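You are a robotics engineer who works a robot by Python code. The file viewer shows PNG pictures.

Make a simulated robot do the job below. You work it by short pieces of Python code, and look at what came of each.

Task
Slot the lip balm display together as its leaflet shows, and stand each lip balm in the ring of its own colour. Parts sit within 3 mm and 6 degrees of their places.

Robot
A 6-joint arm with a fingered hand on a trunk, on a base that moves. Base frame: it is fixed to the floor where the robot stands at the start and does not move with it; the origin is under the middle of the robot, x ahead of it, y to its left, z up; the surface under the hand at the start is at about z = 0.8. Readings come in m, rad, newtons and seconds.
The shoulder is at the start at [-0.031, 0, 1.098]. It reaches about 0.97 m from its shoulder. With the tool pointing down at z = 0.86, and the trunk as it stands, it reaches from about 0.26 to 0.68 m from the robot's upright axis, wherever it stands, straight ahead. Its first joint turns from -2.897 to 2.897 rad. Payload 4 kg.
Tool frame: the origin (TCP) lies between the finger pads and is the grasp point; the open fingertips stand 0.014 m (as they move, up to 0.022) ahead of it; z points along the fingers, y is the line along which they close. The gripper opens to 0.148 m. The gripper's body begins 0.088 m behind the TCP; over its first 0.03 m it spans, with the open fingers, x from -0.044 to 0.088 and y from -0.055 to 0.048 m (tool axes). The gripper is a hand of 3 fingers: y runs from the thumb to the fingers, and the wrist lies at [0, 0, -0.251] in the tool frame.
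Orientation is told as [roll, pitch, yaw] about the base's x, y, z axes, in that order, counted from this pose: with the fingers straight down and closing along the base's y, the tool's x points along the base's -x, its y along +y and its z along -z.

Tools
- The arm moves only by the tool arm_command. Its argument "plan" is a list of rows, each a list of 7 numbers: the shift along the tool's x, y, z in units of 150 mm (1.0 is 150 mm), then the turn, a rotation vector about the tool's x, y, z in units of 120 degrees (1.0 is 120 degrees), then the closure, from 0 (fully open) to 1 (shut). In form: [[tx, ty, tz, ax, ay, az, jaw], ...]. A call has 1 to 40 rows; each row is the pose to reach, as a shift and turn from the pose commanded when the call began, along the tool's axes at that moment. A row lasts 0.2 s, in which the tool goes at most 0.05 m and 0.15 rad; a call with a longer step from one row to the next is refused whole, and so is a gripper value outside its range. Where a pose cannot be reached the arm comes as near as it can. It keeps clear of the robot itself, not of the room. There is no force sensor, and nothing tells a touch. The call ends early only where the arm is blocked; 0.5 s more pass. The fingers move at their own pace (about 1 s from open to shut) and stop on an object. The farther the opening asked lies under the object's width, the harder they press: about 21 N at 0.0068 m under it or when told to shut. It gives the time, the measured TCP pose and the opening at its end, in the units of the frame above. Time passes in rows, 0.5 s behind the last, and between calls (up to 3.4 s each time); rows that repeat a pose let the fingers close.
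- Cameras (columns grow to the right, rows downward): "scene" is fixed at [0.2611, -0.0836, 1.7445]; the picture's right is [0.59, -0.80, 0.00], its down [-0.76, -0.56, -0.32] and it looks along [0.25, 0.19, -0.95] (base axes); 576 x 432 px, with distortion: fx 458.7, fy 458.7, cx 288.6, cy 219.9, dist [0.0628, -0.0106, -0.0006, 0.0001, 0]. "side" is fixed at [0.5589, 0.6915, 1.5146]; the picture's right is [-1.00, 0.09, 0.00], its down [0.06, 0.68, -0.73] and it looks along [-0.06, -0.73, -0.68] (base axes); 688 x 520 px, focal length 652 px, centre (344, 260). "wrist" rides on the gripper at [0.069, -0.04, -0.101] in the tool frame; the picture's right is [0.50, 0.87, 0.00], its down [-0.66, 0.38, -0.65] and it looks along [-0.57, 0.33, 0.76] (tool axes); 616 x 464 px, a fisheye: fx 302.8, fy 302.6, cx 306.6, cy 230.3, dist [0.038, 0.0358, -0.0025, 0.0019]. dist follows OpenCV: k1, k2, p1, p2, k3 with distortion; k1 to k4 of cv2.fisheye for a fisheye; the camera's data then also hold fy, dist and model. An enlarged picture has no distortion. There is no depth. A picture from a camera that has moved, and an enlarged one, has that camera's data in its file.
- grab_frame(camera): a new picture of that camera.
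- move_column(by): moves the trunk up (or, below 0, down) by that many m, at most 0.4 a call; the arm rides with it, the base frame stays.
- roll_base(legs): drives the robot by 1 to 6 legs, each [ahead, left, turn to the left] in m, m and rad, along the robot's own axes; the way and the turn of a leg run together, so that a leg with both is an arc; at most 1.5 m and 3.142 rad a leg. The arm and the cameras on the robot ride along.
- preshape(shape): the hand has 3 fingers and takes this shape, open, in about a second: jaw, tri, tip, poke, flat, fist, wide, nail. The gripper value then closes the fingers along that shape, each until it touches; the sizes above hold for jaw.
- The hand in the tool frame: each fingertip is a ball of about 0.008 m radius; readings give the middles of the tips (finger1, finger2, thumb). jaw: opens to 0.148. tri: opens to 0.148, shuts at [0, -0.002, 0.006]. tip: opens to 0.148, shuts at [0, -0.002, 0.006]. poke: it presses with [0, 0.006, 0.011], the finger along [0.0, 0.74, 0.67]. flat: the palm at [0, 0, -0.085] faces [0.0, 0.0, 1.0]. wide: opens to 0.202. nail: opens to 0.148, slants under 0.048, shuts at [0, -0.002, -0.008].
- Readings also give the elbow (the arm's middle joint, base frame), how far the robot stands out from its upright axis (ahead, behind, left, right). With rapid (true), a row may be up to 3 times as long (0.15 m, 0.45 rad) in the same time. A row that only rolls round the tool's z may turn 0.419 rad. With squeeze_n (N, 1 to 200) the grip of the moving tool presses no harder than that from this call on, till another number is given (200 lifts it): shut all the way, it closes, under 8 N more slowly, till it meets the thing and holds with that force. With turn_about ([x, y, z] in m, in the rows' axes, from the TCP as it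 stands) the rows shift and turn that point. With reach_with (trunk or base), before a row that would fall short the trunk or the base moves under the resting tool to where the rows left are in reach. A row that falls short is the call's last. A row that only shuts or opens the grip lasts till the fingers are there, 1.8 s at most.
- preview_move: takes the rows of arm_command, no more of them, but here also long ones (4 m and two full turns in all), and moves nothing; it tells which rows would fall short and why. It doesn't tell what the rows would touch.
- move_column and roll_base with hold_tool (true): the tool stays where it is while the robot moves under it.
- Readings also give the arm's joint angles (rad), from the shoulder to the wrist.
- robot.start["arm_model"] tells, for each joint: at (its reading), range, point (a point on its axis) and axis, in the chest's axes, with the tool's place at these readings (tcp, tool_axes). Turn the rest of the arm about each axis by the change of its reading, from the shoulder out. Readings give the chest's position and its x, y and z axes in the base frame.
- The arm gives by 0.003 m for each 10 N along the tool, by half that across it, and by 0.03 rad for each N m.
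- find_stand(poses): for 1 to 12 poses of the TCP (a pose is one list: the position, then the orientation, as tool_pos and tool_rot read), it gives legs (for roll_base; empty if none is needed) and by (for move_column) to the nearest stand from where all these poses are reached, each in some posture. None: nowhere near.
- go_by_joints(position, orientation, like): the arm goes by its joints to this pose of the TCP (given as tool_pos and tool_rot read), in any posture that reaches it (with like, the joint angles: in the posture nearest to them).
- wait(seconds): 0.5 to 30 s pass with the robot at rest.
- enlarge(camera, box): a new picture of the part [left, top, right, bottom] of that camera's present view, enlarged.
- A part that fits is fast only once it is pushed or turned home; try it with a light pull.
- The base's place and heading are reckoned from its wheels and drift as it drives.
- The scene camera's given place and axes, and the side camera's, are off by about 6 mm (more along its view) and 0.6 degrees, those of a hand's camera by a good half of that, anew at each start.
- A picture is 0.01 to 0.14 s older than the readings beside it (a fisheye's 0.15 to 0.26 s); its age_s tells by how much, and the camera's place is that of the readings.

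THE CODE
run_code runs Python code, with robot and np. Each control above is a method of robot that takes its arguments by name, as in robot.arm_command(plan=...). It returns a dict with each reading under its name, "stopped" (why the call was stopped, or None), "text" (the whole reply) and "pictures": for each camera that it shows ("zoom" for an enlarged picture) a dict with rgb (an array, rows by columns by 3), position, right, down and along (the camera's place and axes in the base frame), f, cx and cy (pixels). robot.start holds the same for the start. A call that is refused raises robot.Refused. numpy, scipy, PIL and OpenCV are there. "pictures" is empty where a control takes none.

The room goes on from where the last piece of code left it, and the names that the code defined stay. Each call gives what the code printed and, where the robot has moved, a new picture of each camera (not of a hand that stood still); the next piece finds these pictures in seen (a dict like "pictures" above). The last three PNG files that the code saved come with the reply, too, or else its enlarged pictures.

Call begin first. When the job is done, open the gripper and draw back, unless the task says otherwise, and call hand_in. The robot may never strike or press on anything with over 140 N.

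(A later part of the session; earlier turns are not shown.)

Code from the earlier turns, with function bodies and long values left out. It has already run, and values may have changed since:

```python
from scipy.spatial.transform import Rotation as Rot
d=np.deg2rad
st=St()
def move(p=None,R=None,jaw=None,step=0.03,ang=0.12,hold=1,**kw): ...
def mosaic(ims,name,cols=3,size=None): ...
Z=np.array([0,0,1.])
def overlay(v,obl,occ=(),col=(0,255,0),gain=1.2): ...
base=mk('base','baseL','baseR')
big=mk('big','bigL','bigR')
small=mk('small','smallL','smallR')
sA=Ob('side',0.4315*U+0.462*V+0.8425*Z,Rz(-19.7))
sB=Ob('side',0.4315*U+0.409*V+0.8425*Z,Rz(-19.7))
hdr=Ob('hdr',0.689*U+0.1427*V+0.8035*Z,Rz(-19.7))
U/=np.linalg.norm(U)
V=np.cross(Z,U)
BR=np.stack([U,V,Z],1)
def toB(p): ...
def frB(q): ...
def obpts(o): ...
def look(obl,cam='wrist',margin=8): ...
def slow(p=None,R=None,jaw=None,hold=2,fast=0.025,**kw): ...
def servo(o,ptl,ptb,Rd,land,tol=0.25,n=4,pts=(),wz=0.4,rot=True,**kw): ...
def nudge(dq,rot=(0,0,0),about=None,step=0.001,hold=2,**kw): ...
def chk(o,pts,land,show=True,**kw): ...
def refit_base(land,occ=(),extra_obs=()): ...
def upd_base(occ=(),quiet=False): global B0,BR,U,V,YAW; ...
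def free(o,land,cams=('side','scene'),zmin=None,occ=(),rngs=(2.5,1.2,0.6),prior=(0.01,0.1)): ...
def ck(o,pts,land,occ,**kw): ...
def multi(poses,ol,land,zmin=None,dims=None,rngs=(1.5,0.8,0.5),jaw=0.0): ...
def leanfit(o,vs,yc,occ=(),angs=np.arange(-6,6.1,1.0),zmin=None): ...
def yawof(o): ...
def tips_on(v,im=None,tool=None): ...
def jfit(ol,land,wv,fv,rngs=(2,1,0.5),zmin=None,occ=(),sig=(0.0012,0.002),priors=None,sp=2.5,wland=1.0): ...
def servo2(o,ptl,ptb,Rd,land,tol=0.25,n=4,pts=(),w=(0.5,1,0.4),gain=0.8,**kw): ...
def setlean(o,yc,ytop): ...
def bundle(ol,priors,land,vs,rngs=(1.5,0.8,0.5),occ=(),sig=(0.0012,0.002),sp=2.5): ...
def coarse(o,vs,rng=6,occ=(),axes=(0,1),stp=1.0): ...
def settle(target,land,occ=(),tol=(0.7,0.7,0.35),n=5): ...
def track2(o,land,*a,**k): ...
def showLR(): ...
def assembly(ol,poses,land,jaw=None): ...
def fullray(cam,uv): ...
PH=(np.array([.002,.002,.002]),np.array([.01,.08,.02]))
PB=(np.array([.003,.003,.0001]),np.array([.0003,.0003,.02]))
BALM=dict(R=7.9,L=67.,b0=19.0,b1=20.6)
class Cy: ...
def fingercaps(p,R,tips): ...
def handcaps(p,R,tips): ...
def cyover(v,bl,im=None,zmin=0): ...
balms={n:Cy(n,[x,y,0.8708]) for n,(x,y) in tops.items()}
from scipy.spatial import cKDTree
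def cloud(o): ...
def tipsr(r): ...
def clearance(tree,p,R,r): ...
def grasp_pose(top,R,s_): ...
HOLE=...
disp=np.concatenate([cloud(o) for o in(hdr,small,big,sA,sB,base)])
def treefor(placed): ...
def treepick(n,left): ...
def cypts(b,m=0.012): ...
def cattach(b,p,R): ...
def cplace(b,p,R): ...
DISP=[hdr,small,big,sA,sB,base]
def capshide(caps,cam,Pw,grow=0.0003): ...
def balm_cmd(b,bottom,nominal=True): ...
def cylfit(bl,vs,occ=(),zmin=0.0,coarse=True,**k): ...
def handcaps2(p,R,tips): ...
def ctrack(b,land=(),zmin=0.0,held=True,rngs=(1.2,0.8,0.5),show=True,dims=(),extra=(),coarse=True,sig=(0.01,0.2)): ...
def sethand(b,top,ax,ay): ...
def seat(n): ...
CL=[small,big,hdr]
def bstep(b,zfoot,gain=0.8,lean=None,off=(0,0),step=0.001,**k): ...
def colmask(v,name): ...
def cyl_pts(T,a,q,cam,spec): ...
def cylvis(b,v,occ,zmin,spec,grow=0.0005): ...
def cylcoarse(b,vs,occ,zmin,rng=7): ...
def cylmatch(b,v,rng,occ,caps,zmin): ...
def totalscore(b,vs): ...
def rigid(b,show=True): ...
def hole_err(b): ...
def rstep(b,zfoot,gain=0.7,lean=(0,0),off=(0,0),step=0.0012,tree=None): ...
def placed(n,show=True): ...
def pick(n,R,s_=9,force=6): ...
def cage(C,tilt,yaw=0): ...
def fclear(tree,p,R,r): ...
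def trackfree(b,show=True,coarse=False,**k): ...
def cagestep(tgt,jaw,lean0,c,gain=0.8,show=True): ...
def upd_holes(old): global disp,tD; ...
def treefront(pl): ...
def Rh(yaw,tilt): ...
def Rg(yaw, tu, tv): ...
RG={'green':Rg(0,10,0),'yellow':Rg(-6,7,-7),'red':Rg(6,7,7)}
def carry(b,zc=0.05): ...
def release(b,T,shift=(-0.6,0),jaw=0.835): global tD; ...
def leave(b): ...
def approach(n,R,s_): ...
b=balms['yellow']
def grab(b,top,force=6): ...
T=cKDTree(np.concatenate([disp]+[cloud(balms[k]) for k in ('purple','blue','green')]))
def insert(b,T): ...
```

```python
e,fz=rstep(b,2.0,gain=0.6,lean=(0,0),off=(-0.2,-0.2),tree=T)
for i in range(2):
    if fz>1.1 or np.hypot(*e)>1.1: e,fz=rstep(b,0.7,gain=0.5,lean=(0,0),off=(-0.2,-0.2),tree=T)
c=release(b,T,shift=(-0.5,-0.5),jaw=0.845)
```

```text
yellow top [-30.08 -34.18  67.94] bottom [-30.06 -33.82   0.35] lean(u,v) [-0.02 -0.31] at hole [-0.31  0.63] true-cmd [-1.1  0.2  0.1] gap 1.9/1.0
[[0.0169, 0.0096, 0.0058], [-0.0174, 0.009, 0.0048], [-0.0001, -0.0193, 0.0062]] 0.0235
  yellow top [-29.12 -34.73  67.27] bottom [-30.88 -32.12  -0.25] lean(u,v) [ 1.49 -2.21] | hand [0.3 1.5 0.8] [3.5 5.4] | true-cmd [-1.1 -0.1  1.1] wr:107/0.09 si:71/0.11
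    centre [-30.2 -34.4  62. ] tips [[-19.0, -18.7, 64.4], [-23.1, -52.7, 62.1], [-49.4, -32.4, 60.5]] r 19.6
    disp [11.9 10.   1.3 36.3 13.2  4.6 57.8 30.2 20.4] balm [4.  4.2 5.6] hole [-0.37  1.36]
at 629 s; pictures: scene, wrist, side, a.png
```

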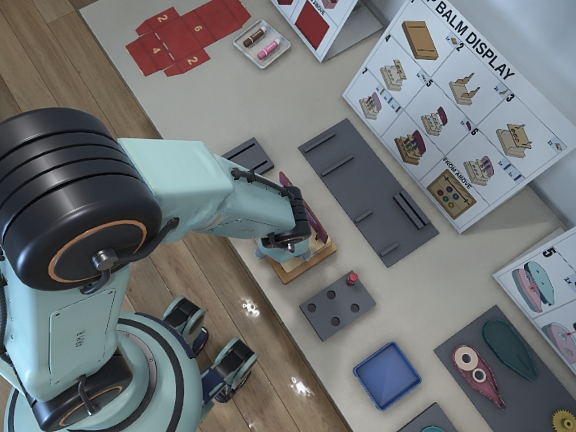

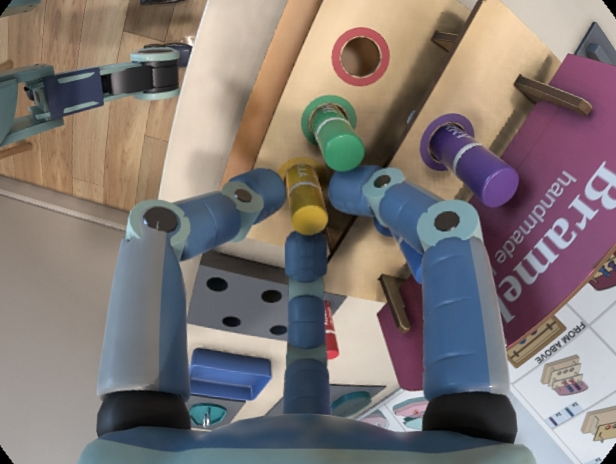

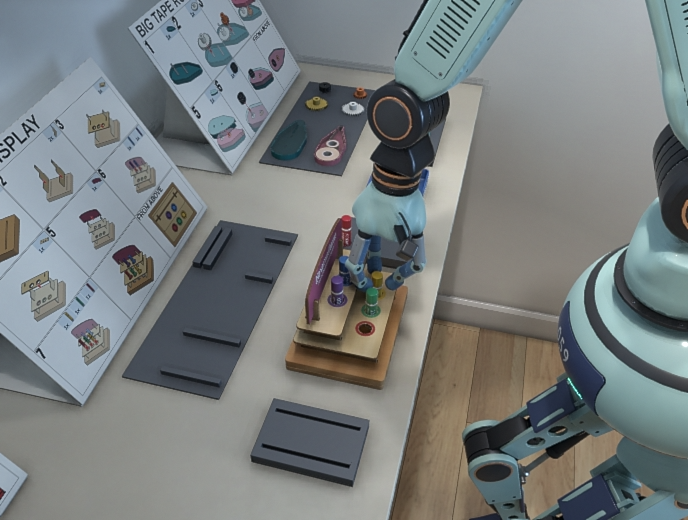

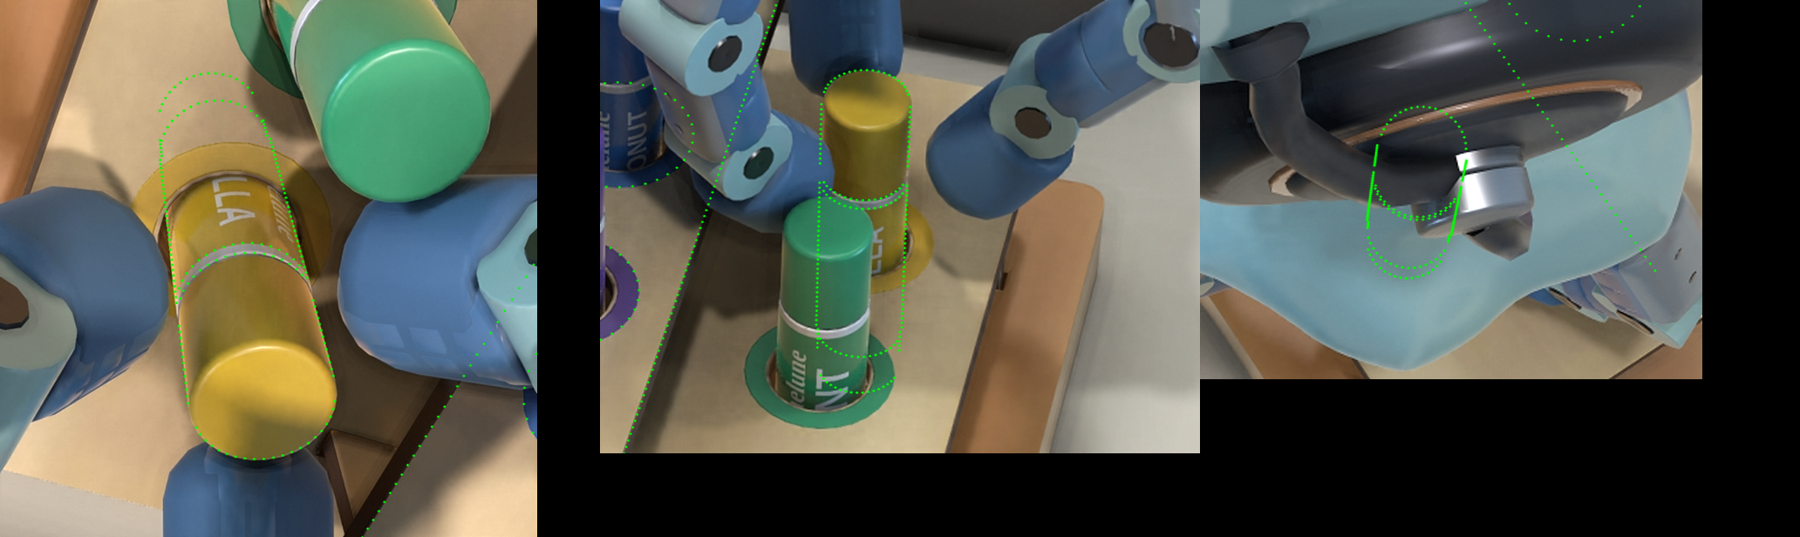

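```python
leave(b);placed('green',show=False)
b=balms['red'];topr=b.p.copy()
def approach(n,R,s_):
    b=balms[n];top=b.p.copy();pg,_=grasp_pose(top,R,s_)
    zs_=max(st.p[2],0.985)
    if st.p[2]<zs_-0.001: move([st.p[0],st.p[1],zs_],step=0.02,hold=0)
    move([pg[0],pg[1],zs_],R,jaw=0.74,step=0.025,hold=0)
    slow(pg+[0,0,0.02],hold=0);slow(pg)
    for i in range(4):
        b.p=top.copy();b.a=Z.copy()
        ctrack(b,held=False,zmin=0.826,show=True,rngs=(1.5,0.8),coarse=False);p,_=ctrack.tool;e=(p-grasp_pose(b.p,R,s_)[0])@BR*1e3
        if np.abs(e).max()<1.0 or i==3: break
        nudge(-e*0.5)
    print('e',np.round(e,2))
approach('red',RG['red'],6)
```

```text
yellow top [-29.27 -34.52  67.17] bottom [-30.43 -32.95  -0.4 ] lean(u,v) [ 0.98 -1.33] | hand [-5.1  8.6 78.2] [4.4 4.8] | true-cmd [ 0.5 -0.8  0.9] wr:105/0.08 si:91/0.09
    at hole [-0.17  0.97]
  green top [-29.72  -1.42  67.32] bottom [-30.27  -0.71  -0.28] lean(u,v) [ 0.46 -0.6 ] | hand [27.6  4.6 81. ] [5.1 4.2] | true-cmd [ 0.5 -0.8  0.9] wr:107/0.07 si:106/0.06
    at hole [-0.21 -0.42]
  red top [  47.42 -162.18   50.99] bottom [  47.18 -161.7   -16.61] lean(u,v) [ 0.2  -0.41] | hand [-2.6  1.   1.2] [-7.7  5.8] | true-cmd [-0.4  0.9 -0.3] wr:119/0.12 si:87/0.08
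  red top [  47.63 -162.9    50.27] bottom [  47.77 -163.75  -17.33] lean(u,v) [-0.12  0.71] | hand [-2.   2.3  1.6] [-6.5  5.6] | true-cmd [-1.7  0.4 -0.2] wr:114/0.21 si:87/0.05
  red top [  47.38 -161.15   52.14] bottom [  46.9  -160.51  -15.46] lean(u,v) [ 0.41 -0.54] | hand [-0.5  1.2 -0.5] [-7.9  6. ] | true-cmd [-1.5  1.1  0.5] wr:121/0.23 si:87/0.08
e [-0.49 -0.46 -0.54]
at 644 s; pictures: scene, wrist, side, a.png
```

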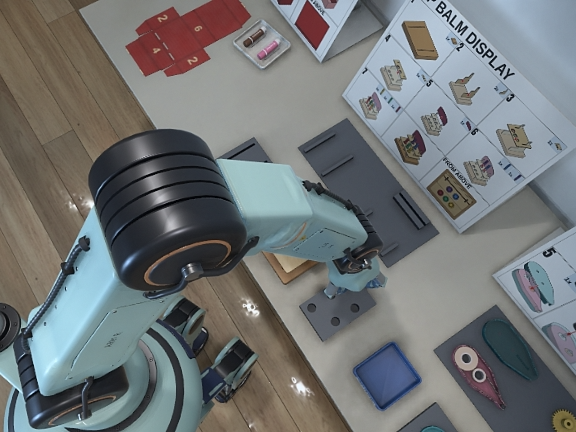

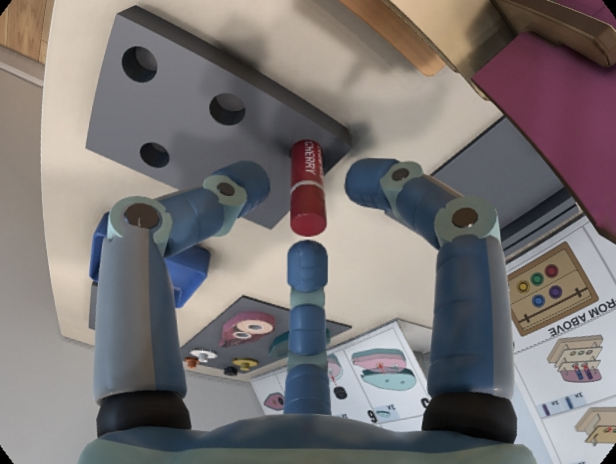

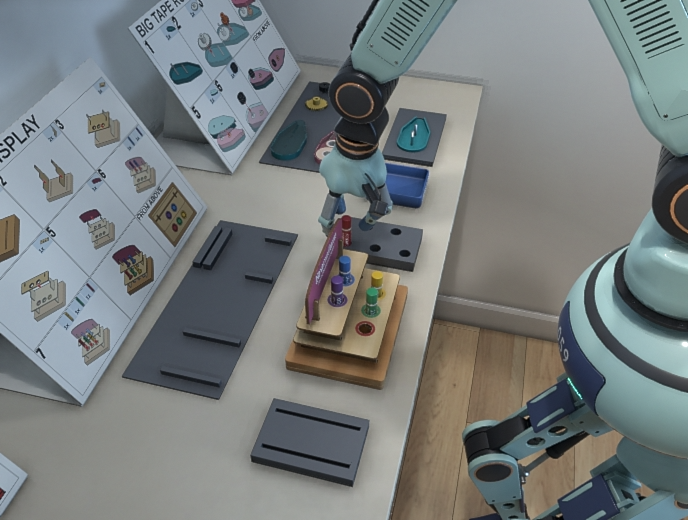

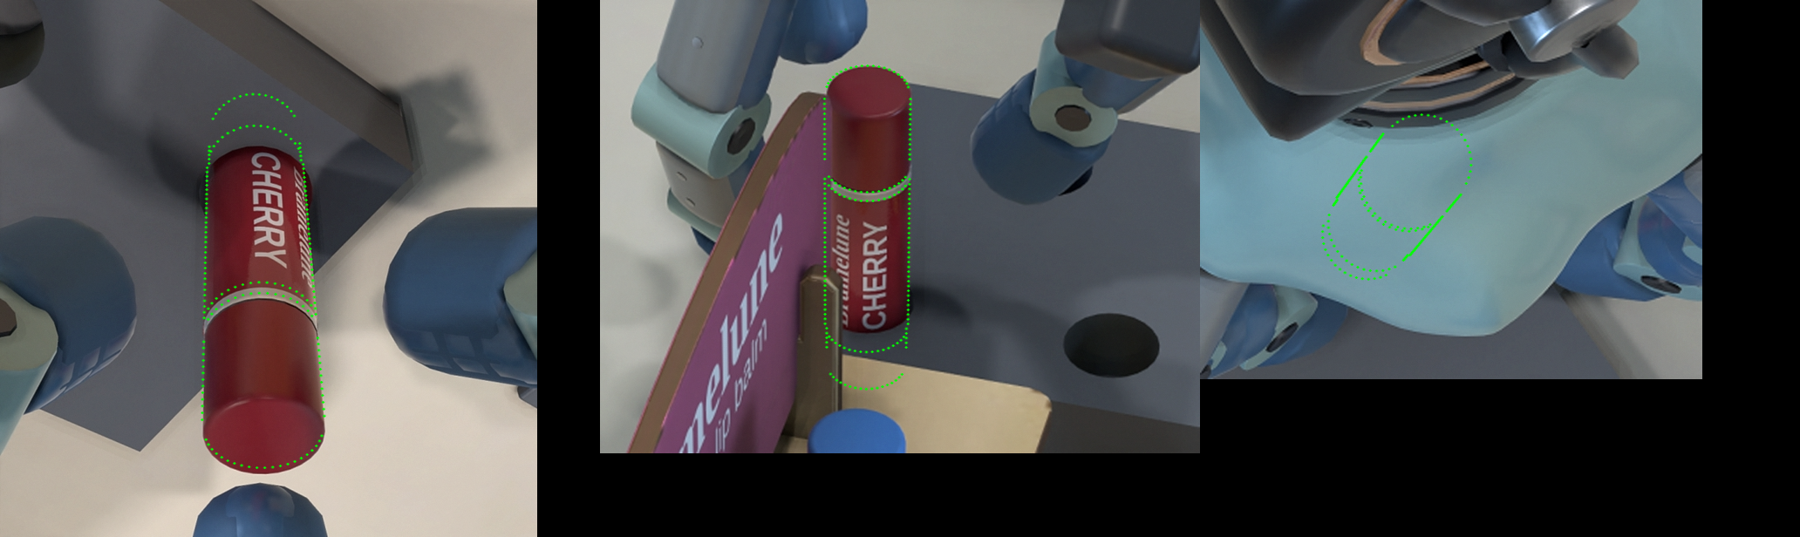

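```python
grab(b,topr)
pc,Rc=balm_cmd(b,HOLE['red']+Z*0.009);zc=pc[2]+0.045
move([st.p[0],st.p[1],zc],step=0.01,hold=0)
q=toB(st.p);qc=toB(pc)
move(frB([-55,q[1],q[2]]),Rc,step=0.012,hold=0)
move(frB([-55,qc[1]+4,q[2]]),Rc,step=0.012,hold=0)
slow(pc+Z*0.015-U*0.002+V*0.002,Rc,hold=0);slow(pc,Rc)
ctrack(b,CL);print(hole_err(b)[:2])
```

```text
[[0.0126, 0.0065, 0.0045], [-0.011, 0.0071, 0.0038], [-0.0007, -0.0147, 0.0051]] 0.0188
  red top [  46.   -162.32   53.47] bottom [  47.14 -160.12  -14.08] lean(u,v) [-0.97 -1.87] | hand [-1.6 -0.1 -1.8] [-9.1  4.5] | true-cmd [-1.5  1.   0.5] wr:85/0.03 si:42/0.15
  red top [  46.35 -163.78   81.75] bottom [  49.92 -163.41   14.25] lean(u,v) [-3.03 -0.31] | hand [-1.7 -0.5 -0.9] [-7.1  2.6] | true-cmd [-1.  -0.1 -0.3] wr:131/0.07 si:89/0.21
  red top [-31.76  33.54 108.44] bottom [-31.5   32.22  40.85] lean(u,v) [-0.23  1.13] | hand [-0.8 -1.2 -2. ] [-5.7  2. ] | true-cmd [-1.  -0.8  0.3] wr:143/0.10 si:134/0.09 sc:79/0.16
(array([-1.5981, -1.183 ]), np.float64(40.85267374930568))
at 662 s; pictures: scene, wrist, side, a.png
```

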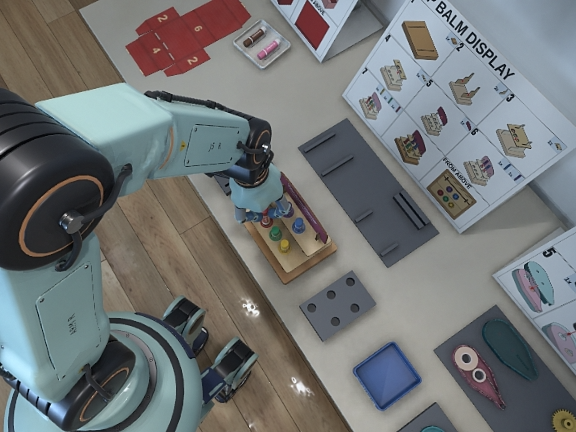

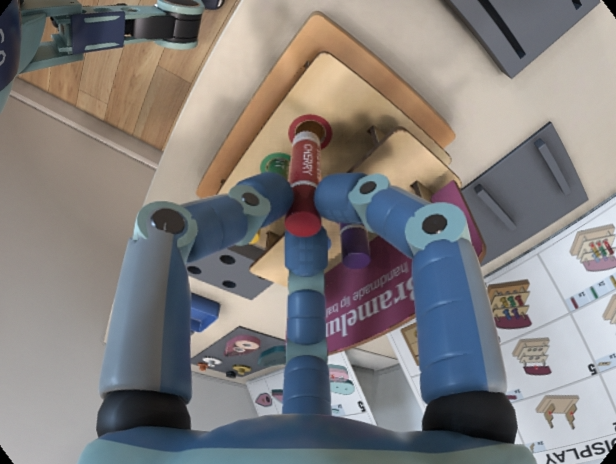

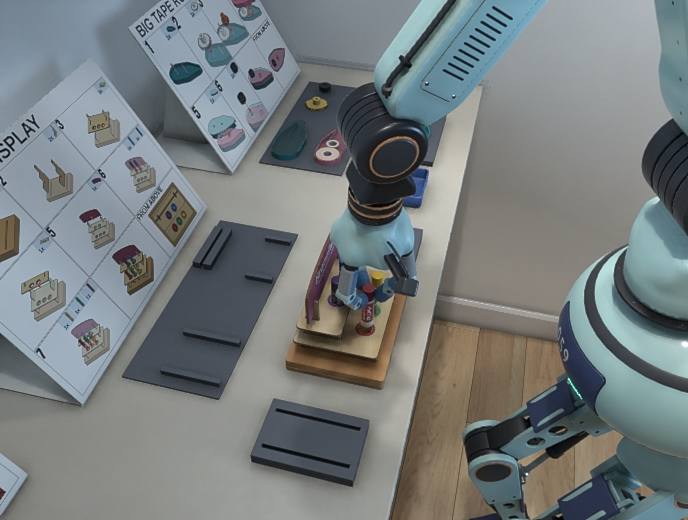

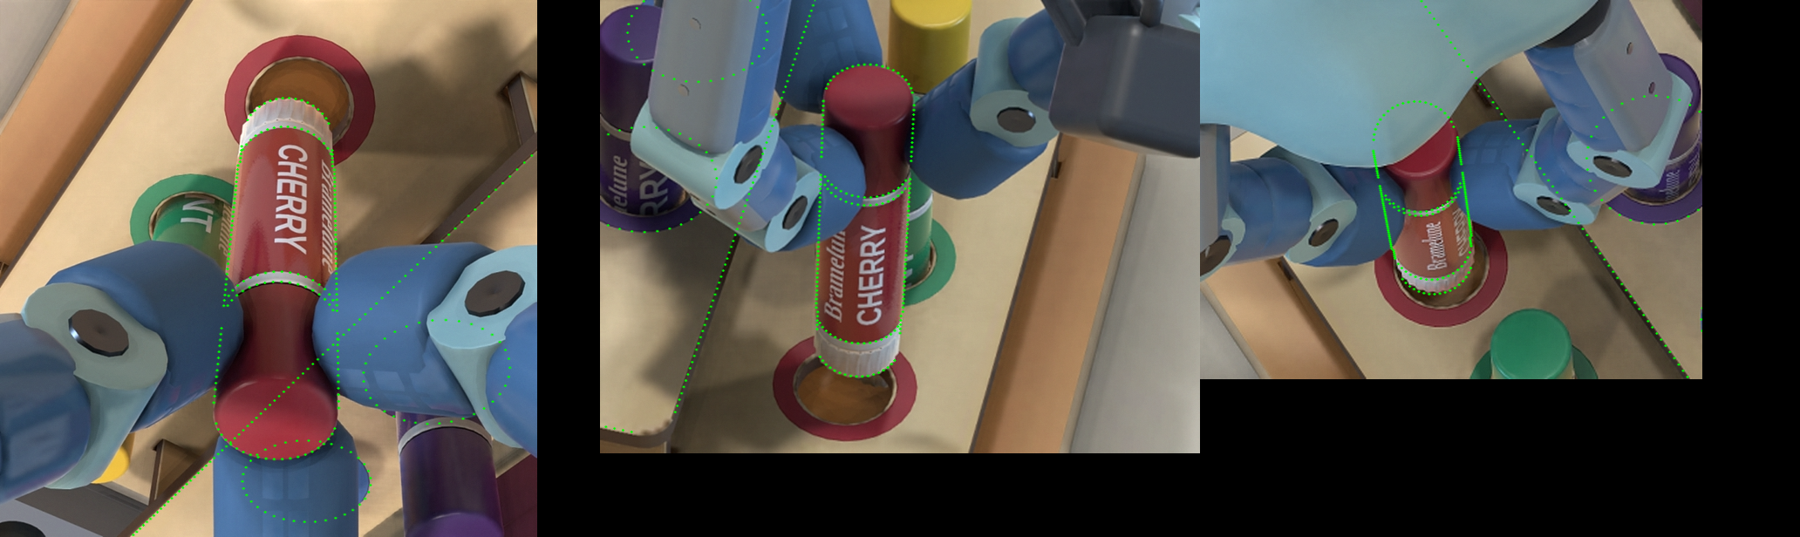

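```python
T=cKDTree(np.concatenate([disp]+[cloud(balms[k]) for k in ('purple','blue','green','yellow')]))
foot=seat('red')-Z*BALM['L']*1e-3
pc,Rc=balm_cmd(b,foot);best=[]
for y in (-6,-3,0,3,6):
    Q=Rot.from_rotvec(Z*d(y)).as_matrix();p_=foot+Q@(pc-foot);R_=Q@Rc
    best.append((clearance(T,p_,R_,19),y));print(y,np.round([clearance(T,p_,R_,15),clearance(T,p_,R_,19)],1),fclear(T,p_,R_,19)[[2,5,8]])
y=max(best)[1]
if y: nudge([0,0,0],rot=(0,0,y),about=b.bottom());ctrack(b,CL,show=False)
e,z_=bstep(b,35.0,coarse=False,rngs=(1.5,1,0.5),lean=(0,0.3),show=False)
for i in range(3):
    e,z_=bstep(b,32.5,gain=0.6,coarse=False,rngs=(1.5,1,0.5))
    if np.hypot(*e)<0.9: break
```

```text
-6 [ 1.9 -0. ] [-0.   0.9 19.3]
-3 [ 1.9 -0.1] [ 1.1 -0.1 19.3]
0 [ 1.1 -1. ] [ 2.2 -1.  19.3]
3 [ 0.4 -1.9] [ 3.4 -1.9 19.3]
6 [-0.3 -2.7] [ 4.6 -2.7 18.5]
  red top [-30.82  33.86 108.62] bottom [-30.46  32.63  41.03] lean(u,v) [-0.3   1.05] | hand [-0.6 -1.5 -2.4] [-5.9  2. ] | true-cmd [-0.  -0.6  0.2] wr:143/0.11 si:139/0.17 sc:84/0.12
  red top [-30.7   33.58 103.59] bottom [-29.92  33.13  36.  ] lean(u,v) [-0.67  0.38] | hand [-0.7 -1.4 -2.9] [-6.2  1.2] | true-cmd [-0.7 -0.9  0.6] wr:143/0.12 si:98/0.13 sc:77/0.18
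     at hole [-0.02 -0.27] foot z 36.0
  red top [-30.32  34.46  99.25] bottom [-30.69  32.49  31.68] lean(u,v) [0.31 1.67] | hand [-0.5 -1.3 -2. ] [-5.   2.2] | true-cmd [-0.5 -0.2  0.7] wr:148/0.13 si:141/0.21 sc:78/0.10
     at hole [-0.79 -0.91] foot z 31.7
  red top [-30.51  34.71  99.94] bottom [-30.8   32.53  32.38] lean(u,v) [0.25 1.85] | hand [-0.3 -1.3 -2.8] [-4.8  2.1] | true-cmd [-1.1 -0.8 -0.2] wr:146/0.17 si:143/0.11 sc:79/0.14
     at hole [-0.9  -0.87] foot z 32.4
  red top [-29.79  35.63 100.18] bottom [-30.04  33.37  32.62] lean(u,v) [0.21 1.91] | hand [-0.2 -1.3 -2.4] [-4.7  2.1] | true-cmd [-0.9 -0.5  0.3] wr:146/0.08 si:144/0.10 sc:81/0.15
     at hole [-0.14 -0.03] foot z 32.6
at 670 s; pictures: scene, wrist, side, a.png
```

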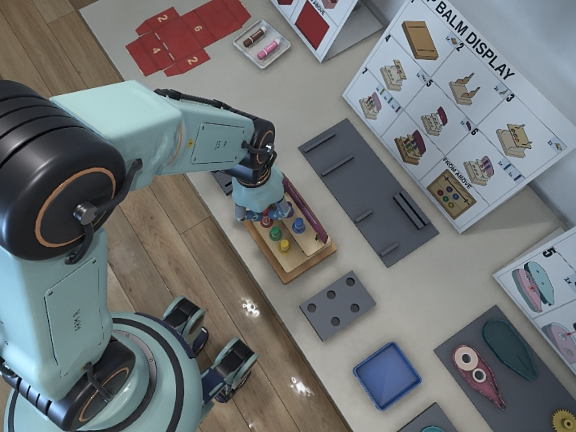

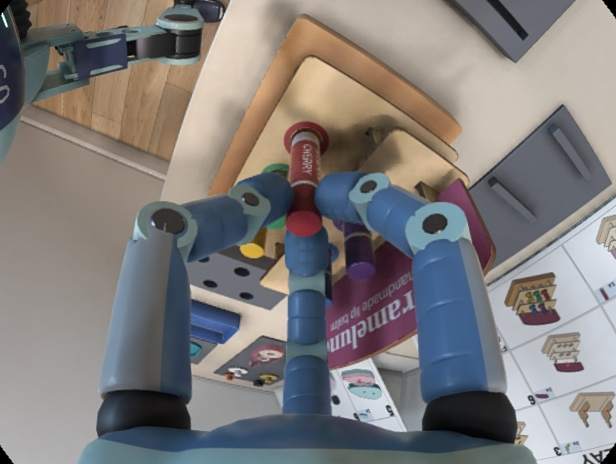

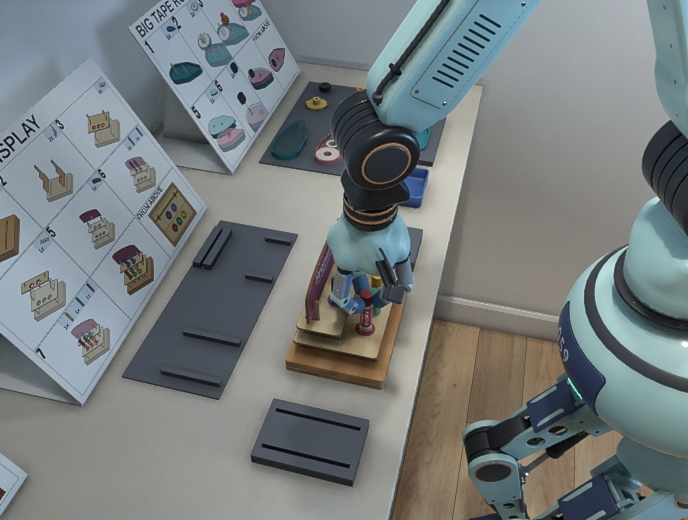

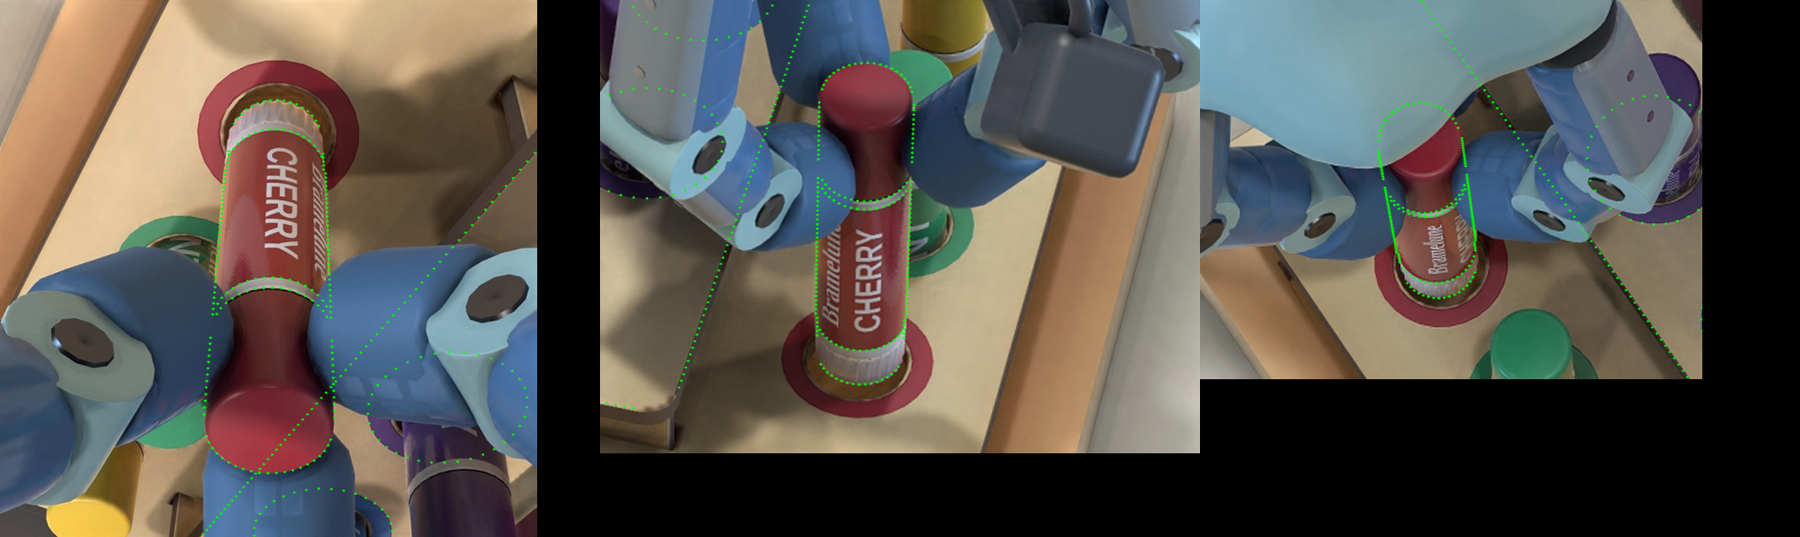

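```python
hp0,ha0=b.hp.copy(),b.ha.copy()
for zf in (29.3,25.5):
    bstep(b,zf,gain=0.55,coarse=False,rngs=(1.5,1,0.5),show=False)
b.hp,b.ha=(hp0+b.hp)/2,(ha0+b.ha)/np.linalg.norm(ha0+b.ha);rigid(b,show=False)
Tg=cKDTree(cloud(balms['green']))
for zf in (20,13,7):
    rstep(b,zf,gain=0.6,lean=(-1,0.7),off=(-0.2,0.1),tree=T);print('    green',fclear(Tg,*ctrack.tool,19)[[2,5,8]])
```

```text
red top [-30.19  35.17  96.04] bottom [-30.35  33.41  28.46] lean(u,v) [0.13 1.49] | hand [-0.9 -1.1 -2. ] [-5.2  2. ] | true-cmd [-1.6 -0.2 -0.3] wr:142/0.08 si:138/0.17 sc:80/0.14
     at hole [-0.45  0.01] foot z 28.5
  red top [-29.71  35.53  93.82] bottom [-29.9   34.07  26.23] lean(u,v) [0.16 1.23] | hand [-0.6 -1.2 -2.4] [-5.4  2.1] | true-cmd [-1.2 -0.1  0.2] wr:125/0.11 si:122/0.18 sc:76/0.10
     at hole [0.   0.72] foot z 26.2
  red top [-30.27  34.85  88.18] bottom [-29.91  33.95  20.58] lean(u,v) [-0.31  0.76] at hole [-0.06  0.66] true-cmd [-0.8  0.   0.7] gap 11.2/10.4
    green [39.9 10.4 25.6]
  red top [-31.83  34.56  80.81] bottom [-30.83  33.94  13.22] lean(u,v) [-0.85  0.53] at hole [-1.16  0.68] true-cmd [-1.9  0.2  1. ] gap 5.9/4.4
    green [38.1  4.4 24.2]
  red top [-29.61  32.92  73.52] bottom [-28.64  32.14   5.92] lean(u,v) [-0.82  0.67] at hole [ 0.93 -1.  ] true-cmd [-0.3 -1.1 -0.1] gap 2.9/1.0
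    green [36.7  1.6 21.2]
at 678 s; pictures: scene, wrist, side, a.png
```

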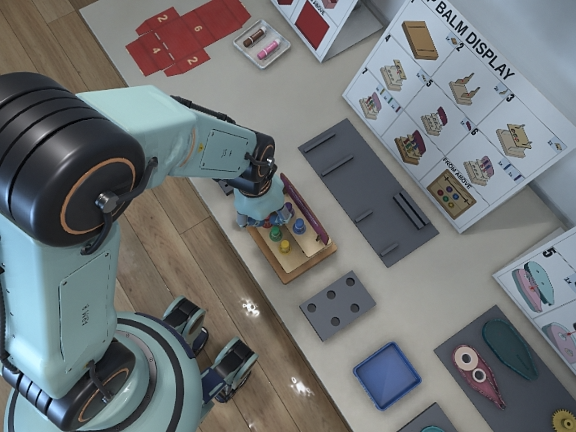

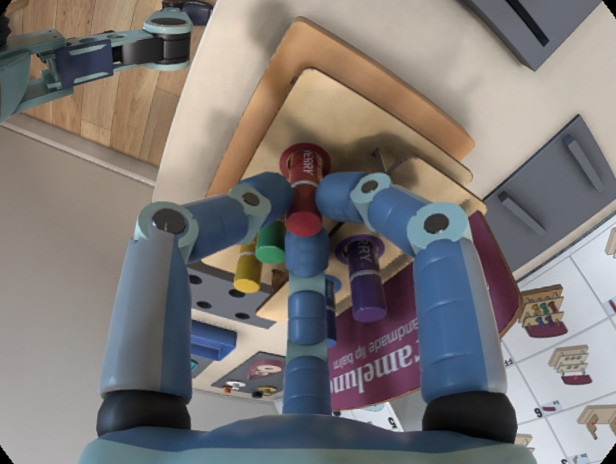

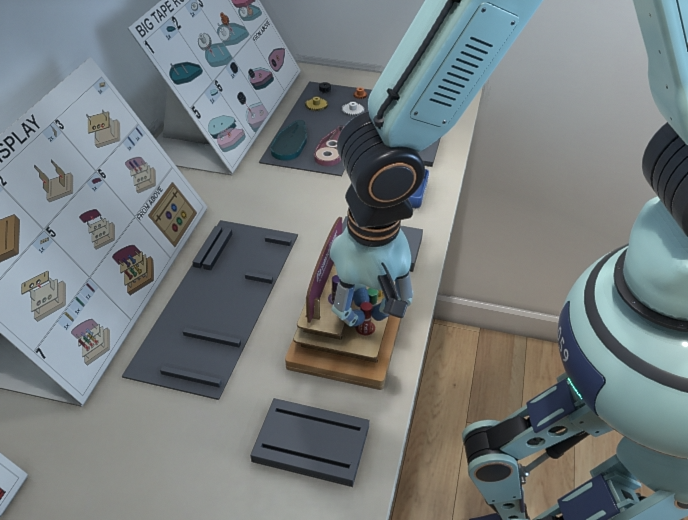

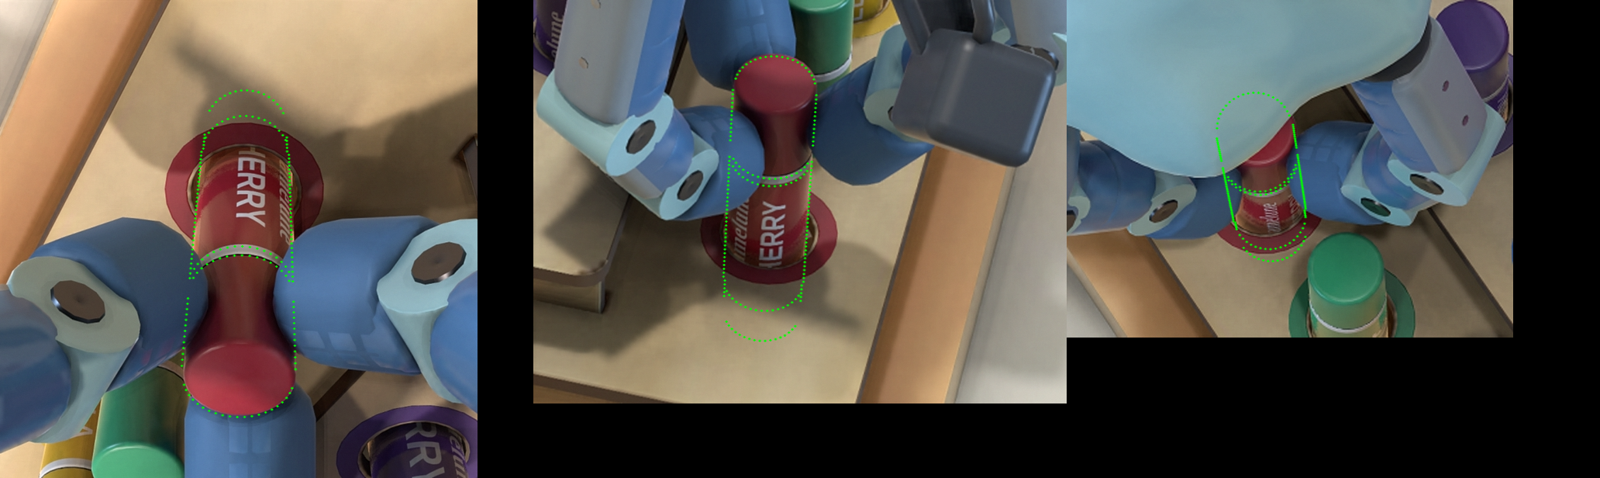

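```python
e,fz=rstep(b,2.2,gain=0.7,lean=(-0.7,0.7),off=(-0.2,0.3),tree=T);print('    green',fclear(Tg,*ctrack.tool,15)[[2,5,8]],fclear(Tg,*ctrack.tool,19)[[2,5,8]])
for i in range(2):
    if fz>1.1 or np.hypot(*e)>1.0: e,fz=rstep(b,0.7,gain=0.5,lean=(-0.7,0.7),off=(-0.2,0.3),tree=T);print('    green',fclear(Tg,*ctrack.tool,15)[[2,5,8]],fclear(Tg,*ctrack.tool,19)[[2,5,8]])
c=release(b,T,shift=(-0.3,0.5),jaw=0.855)
```

```text
red top [-31.34  34.02  70.74] bottom [-30.49  33.52   3.14] lean(u,v) [-0.72  0.42] at hole [-0.91  0.31] true-cmd [-1.4 -0.9  0.8] gap 2.6/1.1
    green [33.7  2.6 21.1] [37.4  1.1 23. ]
  red top [-29.97  35.    68.39] bottom [-29.3   34.02   0.8 ] lean(u,v) [-0.57  0.83] at hole [0.32 1.03] true-cmd [-0.4 -0.   0.9] gap 2.0/0.2
    green [34.9  3.8 21.3] [38.6  2.5 23.1]
  red top [-30.75  34.27  67.82] bottom [-30.25  33.29   0.23] lean(u,v) [-0.42  0.83] at hole [-0.56  0.3 ] true-cmd [-0.9 -0.3  0.4] gap 2.6/0.9
    green [34.   2.6 21. ] [37.7  1.3 22.9]
[[0.0143, 0.0088, 0.0045], [-0.0134, 0.0081, 0.0046], [-0.0003, -0.016, 0.0051]] 0.0206
  red top [-30.99  33.94  68.15] bottom [-29.58  31.74   0.6 ] lean(u,v) [-1.2   1.86] | hand [-1.2 -0.5 -2. ] [-4.   1.3] | true-cmd [-1.6 -0.3  1.1] wr:84/0.12 si:72/0.22 sc:40/0.05
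    centre [-30.1  34.3  60.1] tips [[-21.6, 48.8, 60.5], [-22.0, 21.2, 63.3], [-46.2, 33.8, 60.4]] r 15.7
    disp [31.5 10.   3.5 12.   8.9  2.3 58.3 31.6 19.6] balm [1.7 0.6 0.2] hole [-0.26 -0.75]
at 683 s; pictures: scene, wrist, side, a.png
```

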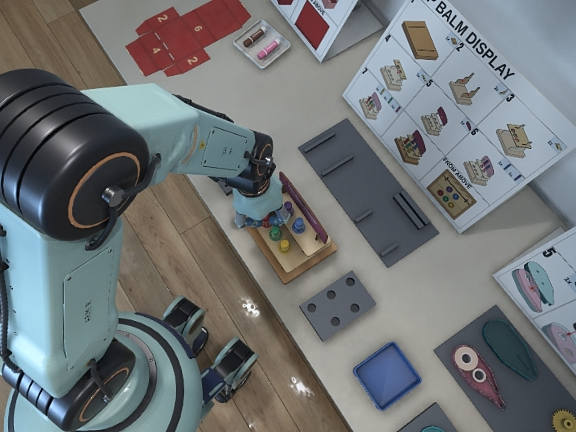

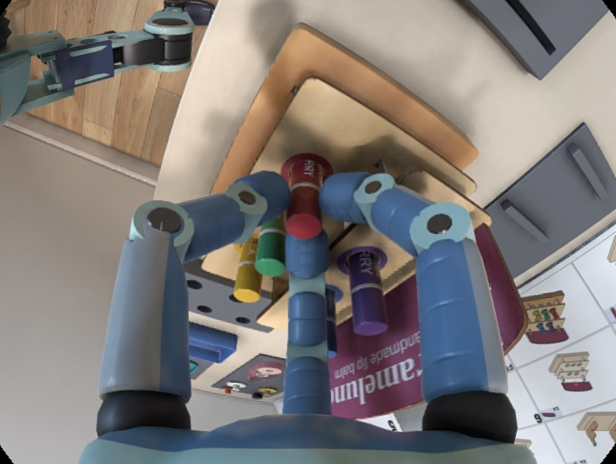

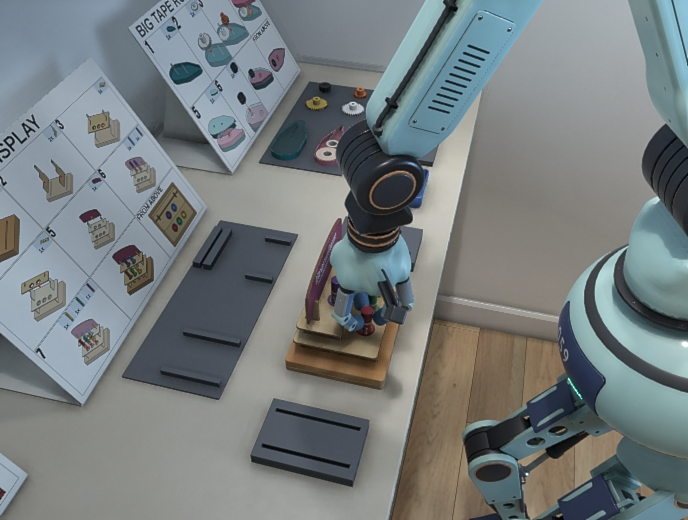

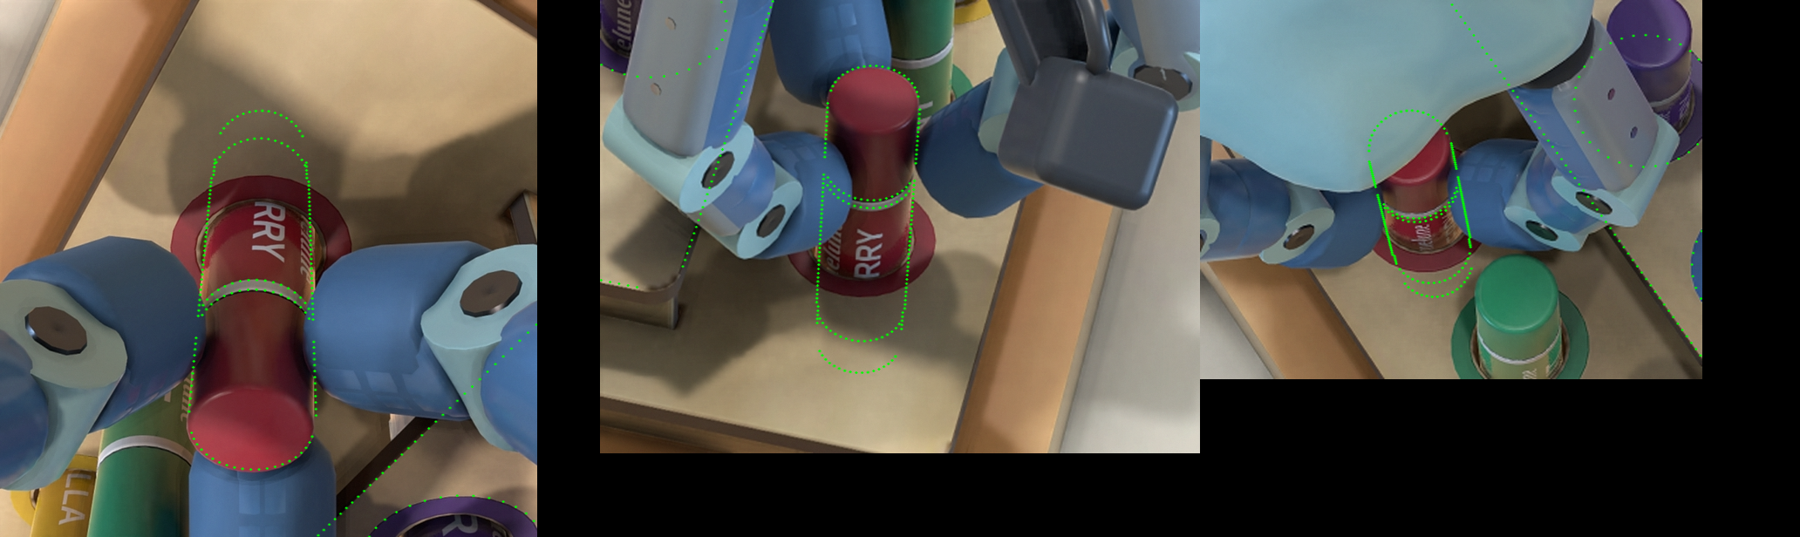

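```python
c=release(b,T,shift=(-0.3,0.2),jaw=0.83)
```

```text
[[0.0171, 0.0103, 0.006], [-0.018, 0.0102, 0.0057], [0.0003, -0.0214, 0.0064]] 0.0258
  red top [-29.38  34.11  67.66] bottom [-29.68  33.75   0.06] lean(u,v) [0.25 0.3 ] | hand [-0.9  1.6 -2.6] [-5.7  2.9] | true-cmd [-1.8 -0.7 -0.1] wr:107/0.13 si:83/0.10 sc:76/0.10
    centre [-30.6  34.1  59. ] tips [[-20.5, 51.3, 57.6], [-20.3, 16.4, 61.6], [-52.0, 34.1, 57.5]] r 20.7
    disp [30.9  8.4  1.4 10.5  8.1  0.1 60.7 34.2 18.1] balm [5.3 4.8 7. ] hole [0.35 0.5 ]
at 685 s; pictures: scene, wrist, side, a.png
```

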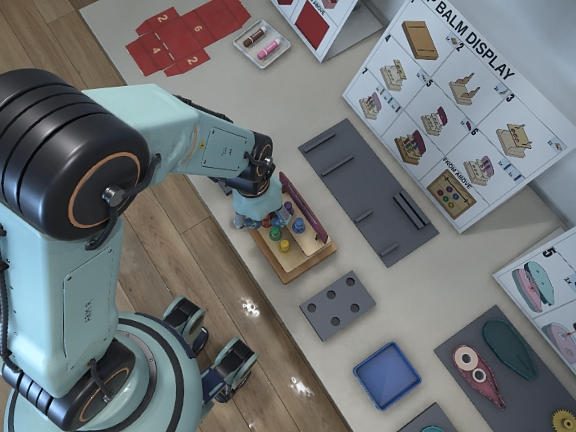

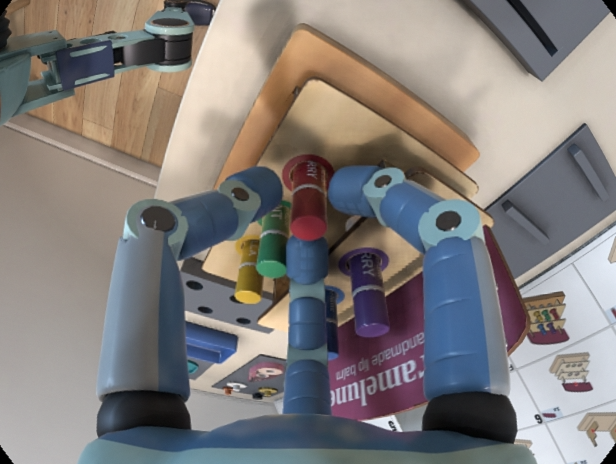

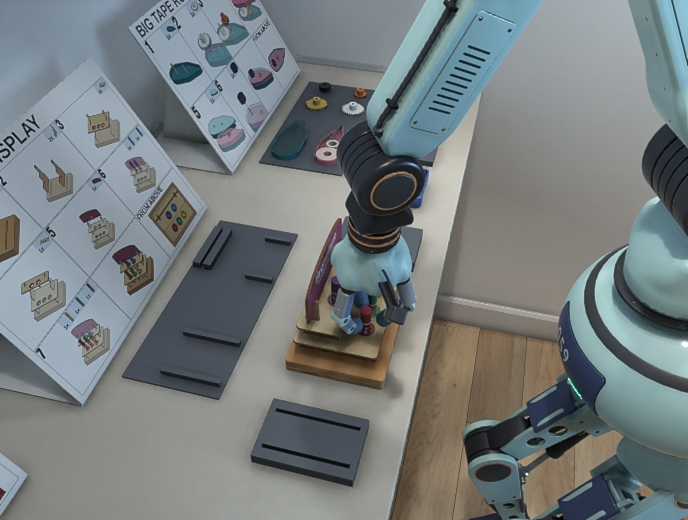

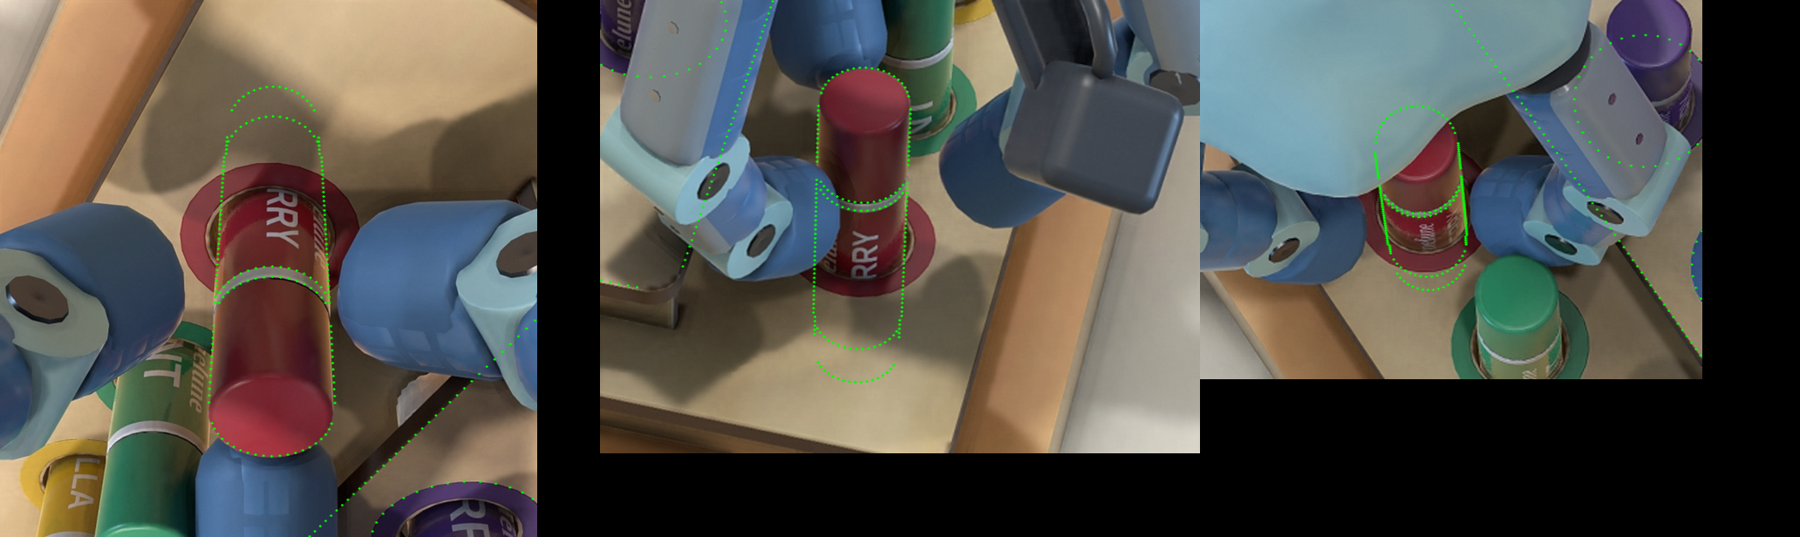

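```python
move(st.p+Z*0.022+V*0.001,step=0.0018,hold=0);move(st.p+Z*0.03-U*0.006,step=0.006,hold=0);slow(st.p+Z*0.04-U*0.01,hold=0)
move(frB([-45,30,200]),Rg(0,10,0),jaw=0.5,step=0.015,hold=0)
old={id(o):(o.p.copy(),o.R.copy()) for o in DISP}
ol=[hdr,small,big,sA,sB,base]
poses=[(frB([-40,30,195]),Rg(0,10,0)),(frB([-60,-60,195]),Rg(-60,0,0)),(frB([-75,150,200]),Rg(30,0,0))]
av=[];bv={n:[] for n in balms}
for p,R in poses:
    move(p,R,jaw=0.3,step=0.02,hold=0);slow(p,R,hold=3)
    vs=look([hdr,small,big,sA,sB]);av+=vs
    for n in balms:
        x=look([cypts(balms[n])]);bv[n]+=x
        for v in x: v['t']=vs[0]['t']
av+=look(ol,'side')+look(ol,'scene')
bundle(ol,[PH,(np.array([.003,.003,.002]),np.array([.02,.03,.02])),(np.array([.003,.003,.002]),np.array([.02,.03,.02])),(np.array([.002,.001,.0005]),np.array([.02,.02,.002])),(np.array([.002,.001,.0005]),np.array([.02,.02,.002])),PB],[],av,rngs=(2.5,1.5,0.8,0.5))
for o in ol: print(o.kind,np.round((o.p-old[id(o)][0])@BR*1e3,2))
upd_holes(old)
mosaic([overlay(v,ol,[]) for v in look([np.concatenate([obpts(o) for o in ol])],'side')+look([np.concatenate([obpts(o) for o in ol])],'scene')],'a.png',size=1800)
```

```text
wr0:1432/0.07 si0:660/0.06 sc0:1030/0.06 wr1:1396/0.06 si1:634/0.07 sc1:643/0.06 wr2:1508/0.06 si2:384/0.11 sc2:625/0.07 wr3:326/0.14 si3:270/0.17 sc3:168/0.18 wr4:481/0.21 si4:35/0.19 sc4:151/0.18 wr5:579/0.06 si5:576/0.07 sc5:578/0.13
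   hdr [35.2  -0.12 70.94] [ 0.06 -0.09 -0.01] 
   small [35.74 -0.4  60.54] [-0.02  0.37  0.01] 
   big [22.89 -0.39 30.44] [-0.03  0.32 -0.12] 
   side [ 0.47 59.05 26.33] [-0.36 -0.03  0.1 ] ('top', array([35.44, 59.55, 96.35]))
   side [  0.08 -61.    26.67] [-0.81  0.12 -0.02] ('top', array([ 35.22, -60.02,  96.59]))
   base [-0.01 -0.05  0.35] [ 0.01 -0.02  0.06] 
hdr [-0.    0.16  0.17]
small [0.02 0.14 0.08]
big [ 0.52  0.1  -0.04]
side [ 0.32 -0.27  0.  ]
side [-0.11  0.14 -0.  ]
base [-0.05 -0.04  0.03]
at 701 s; pictures: scene, wrist, side, a.png
```

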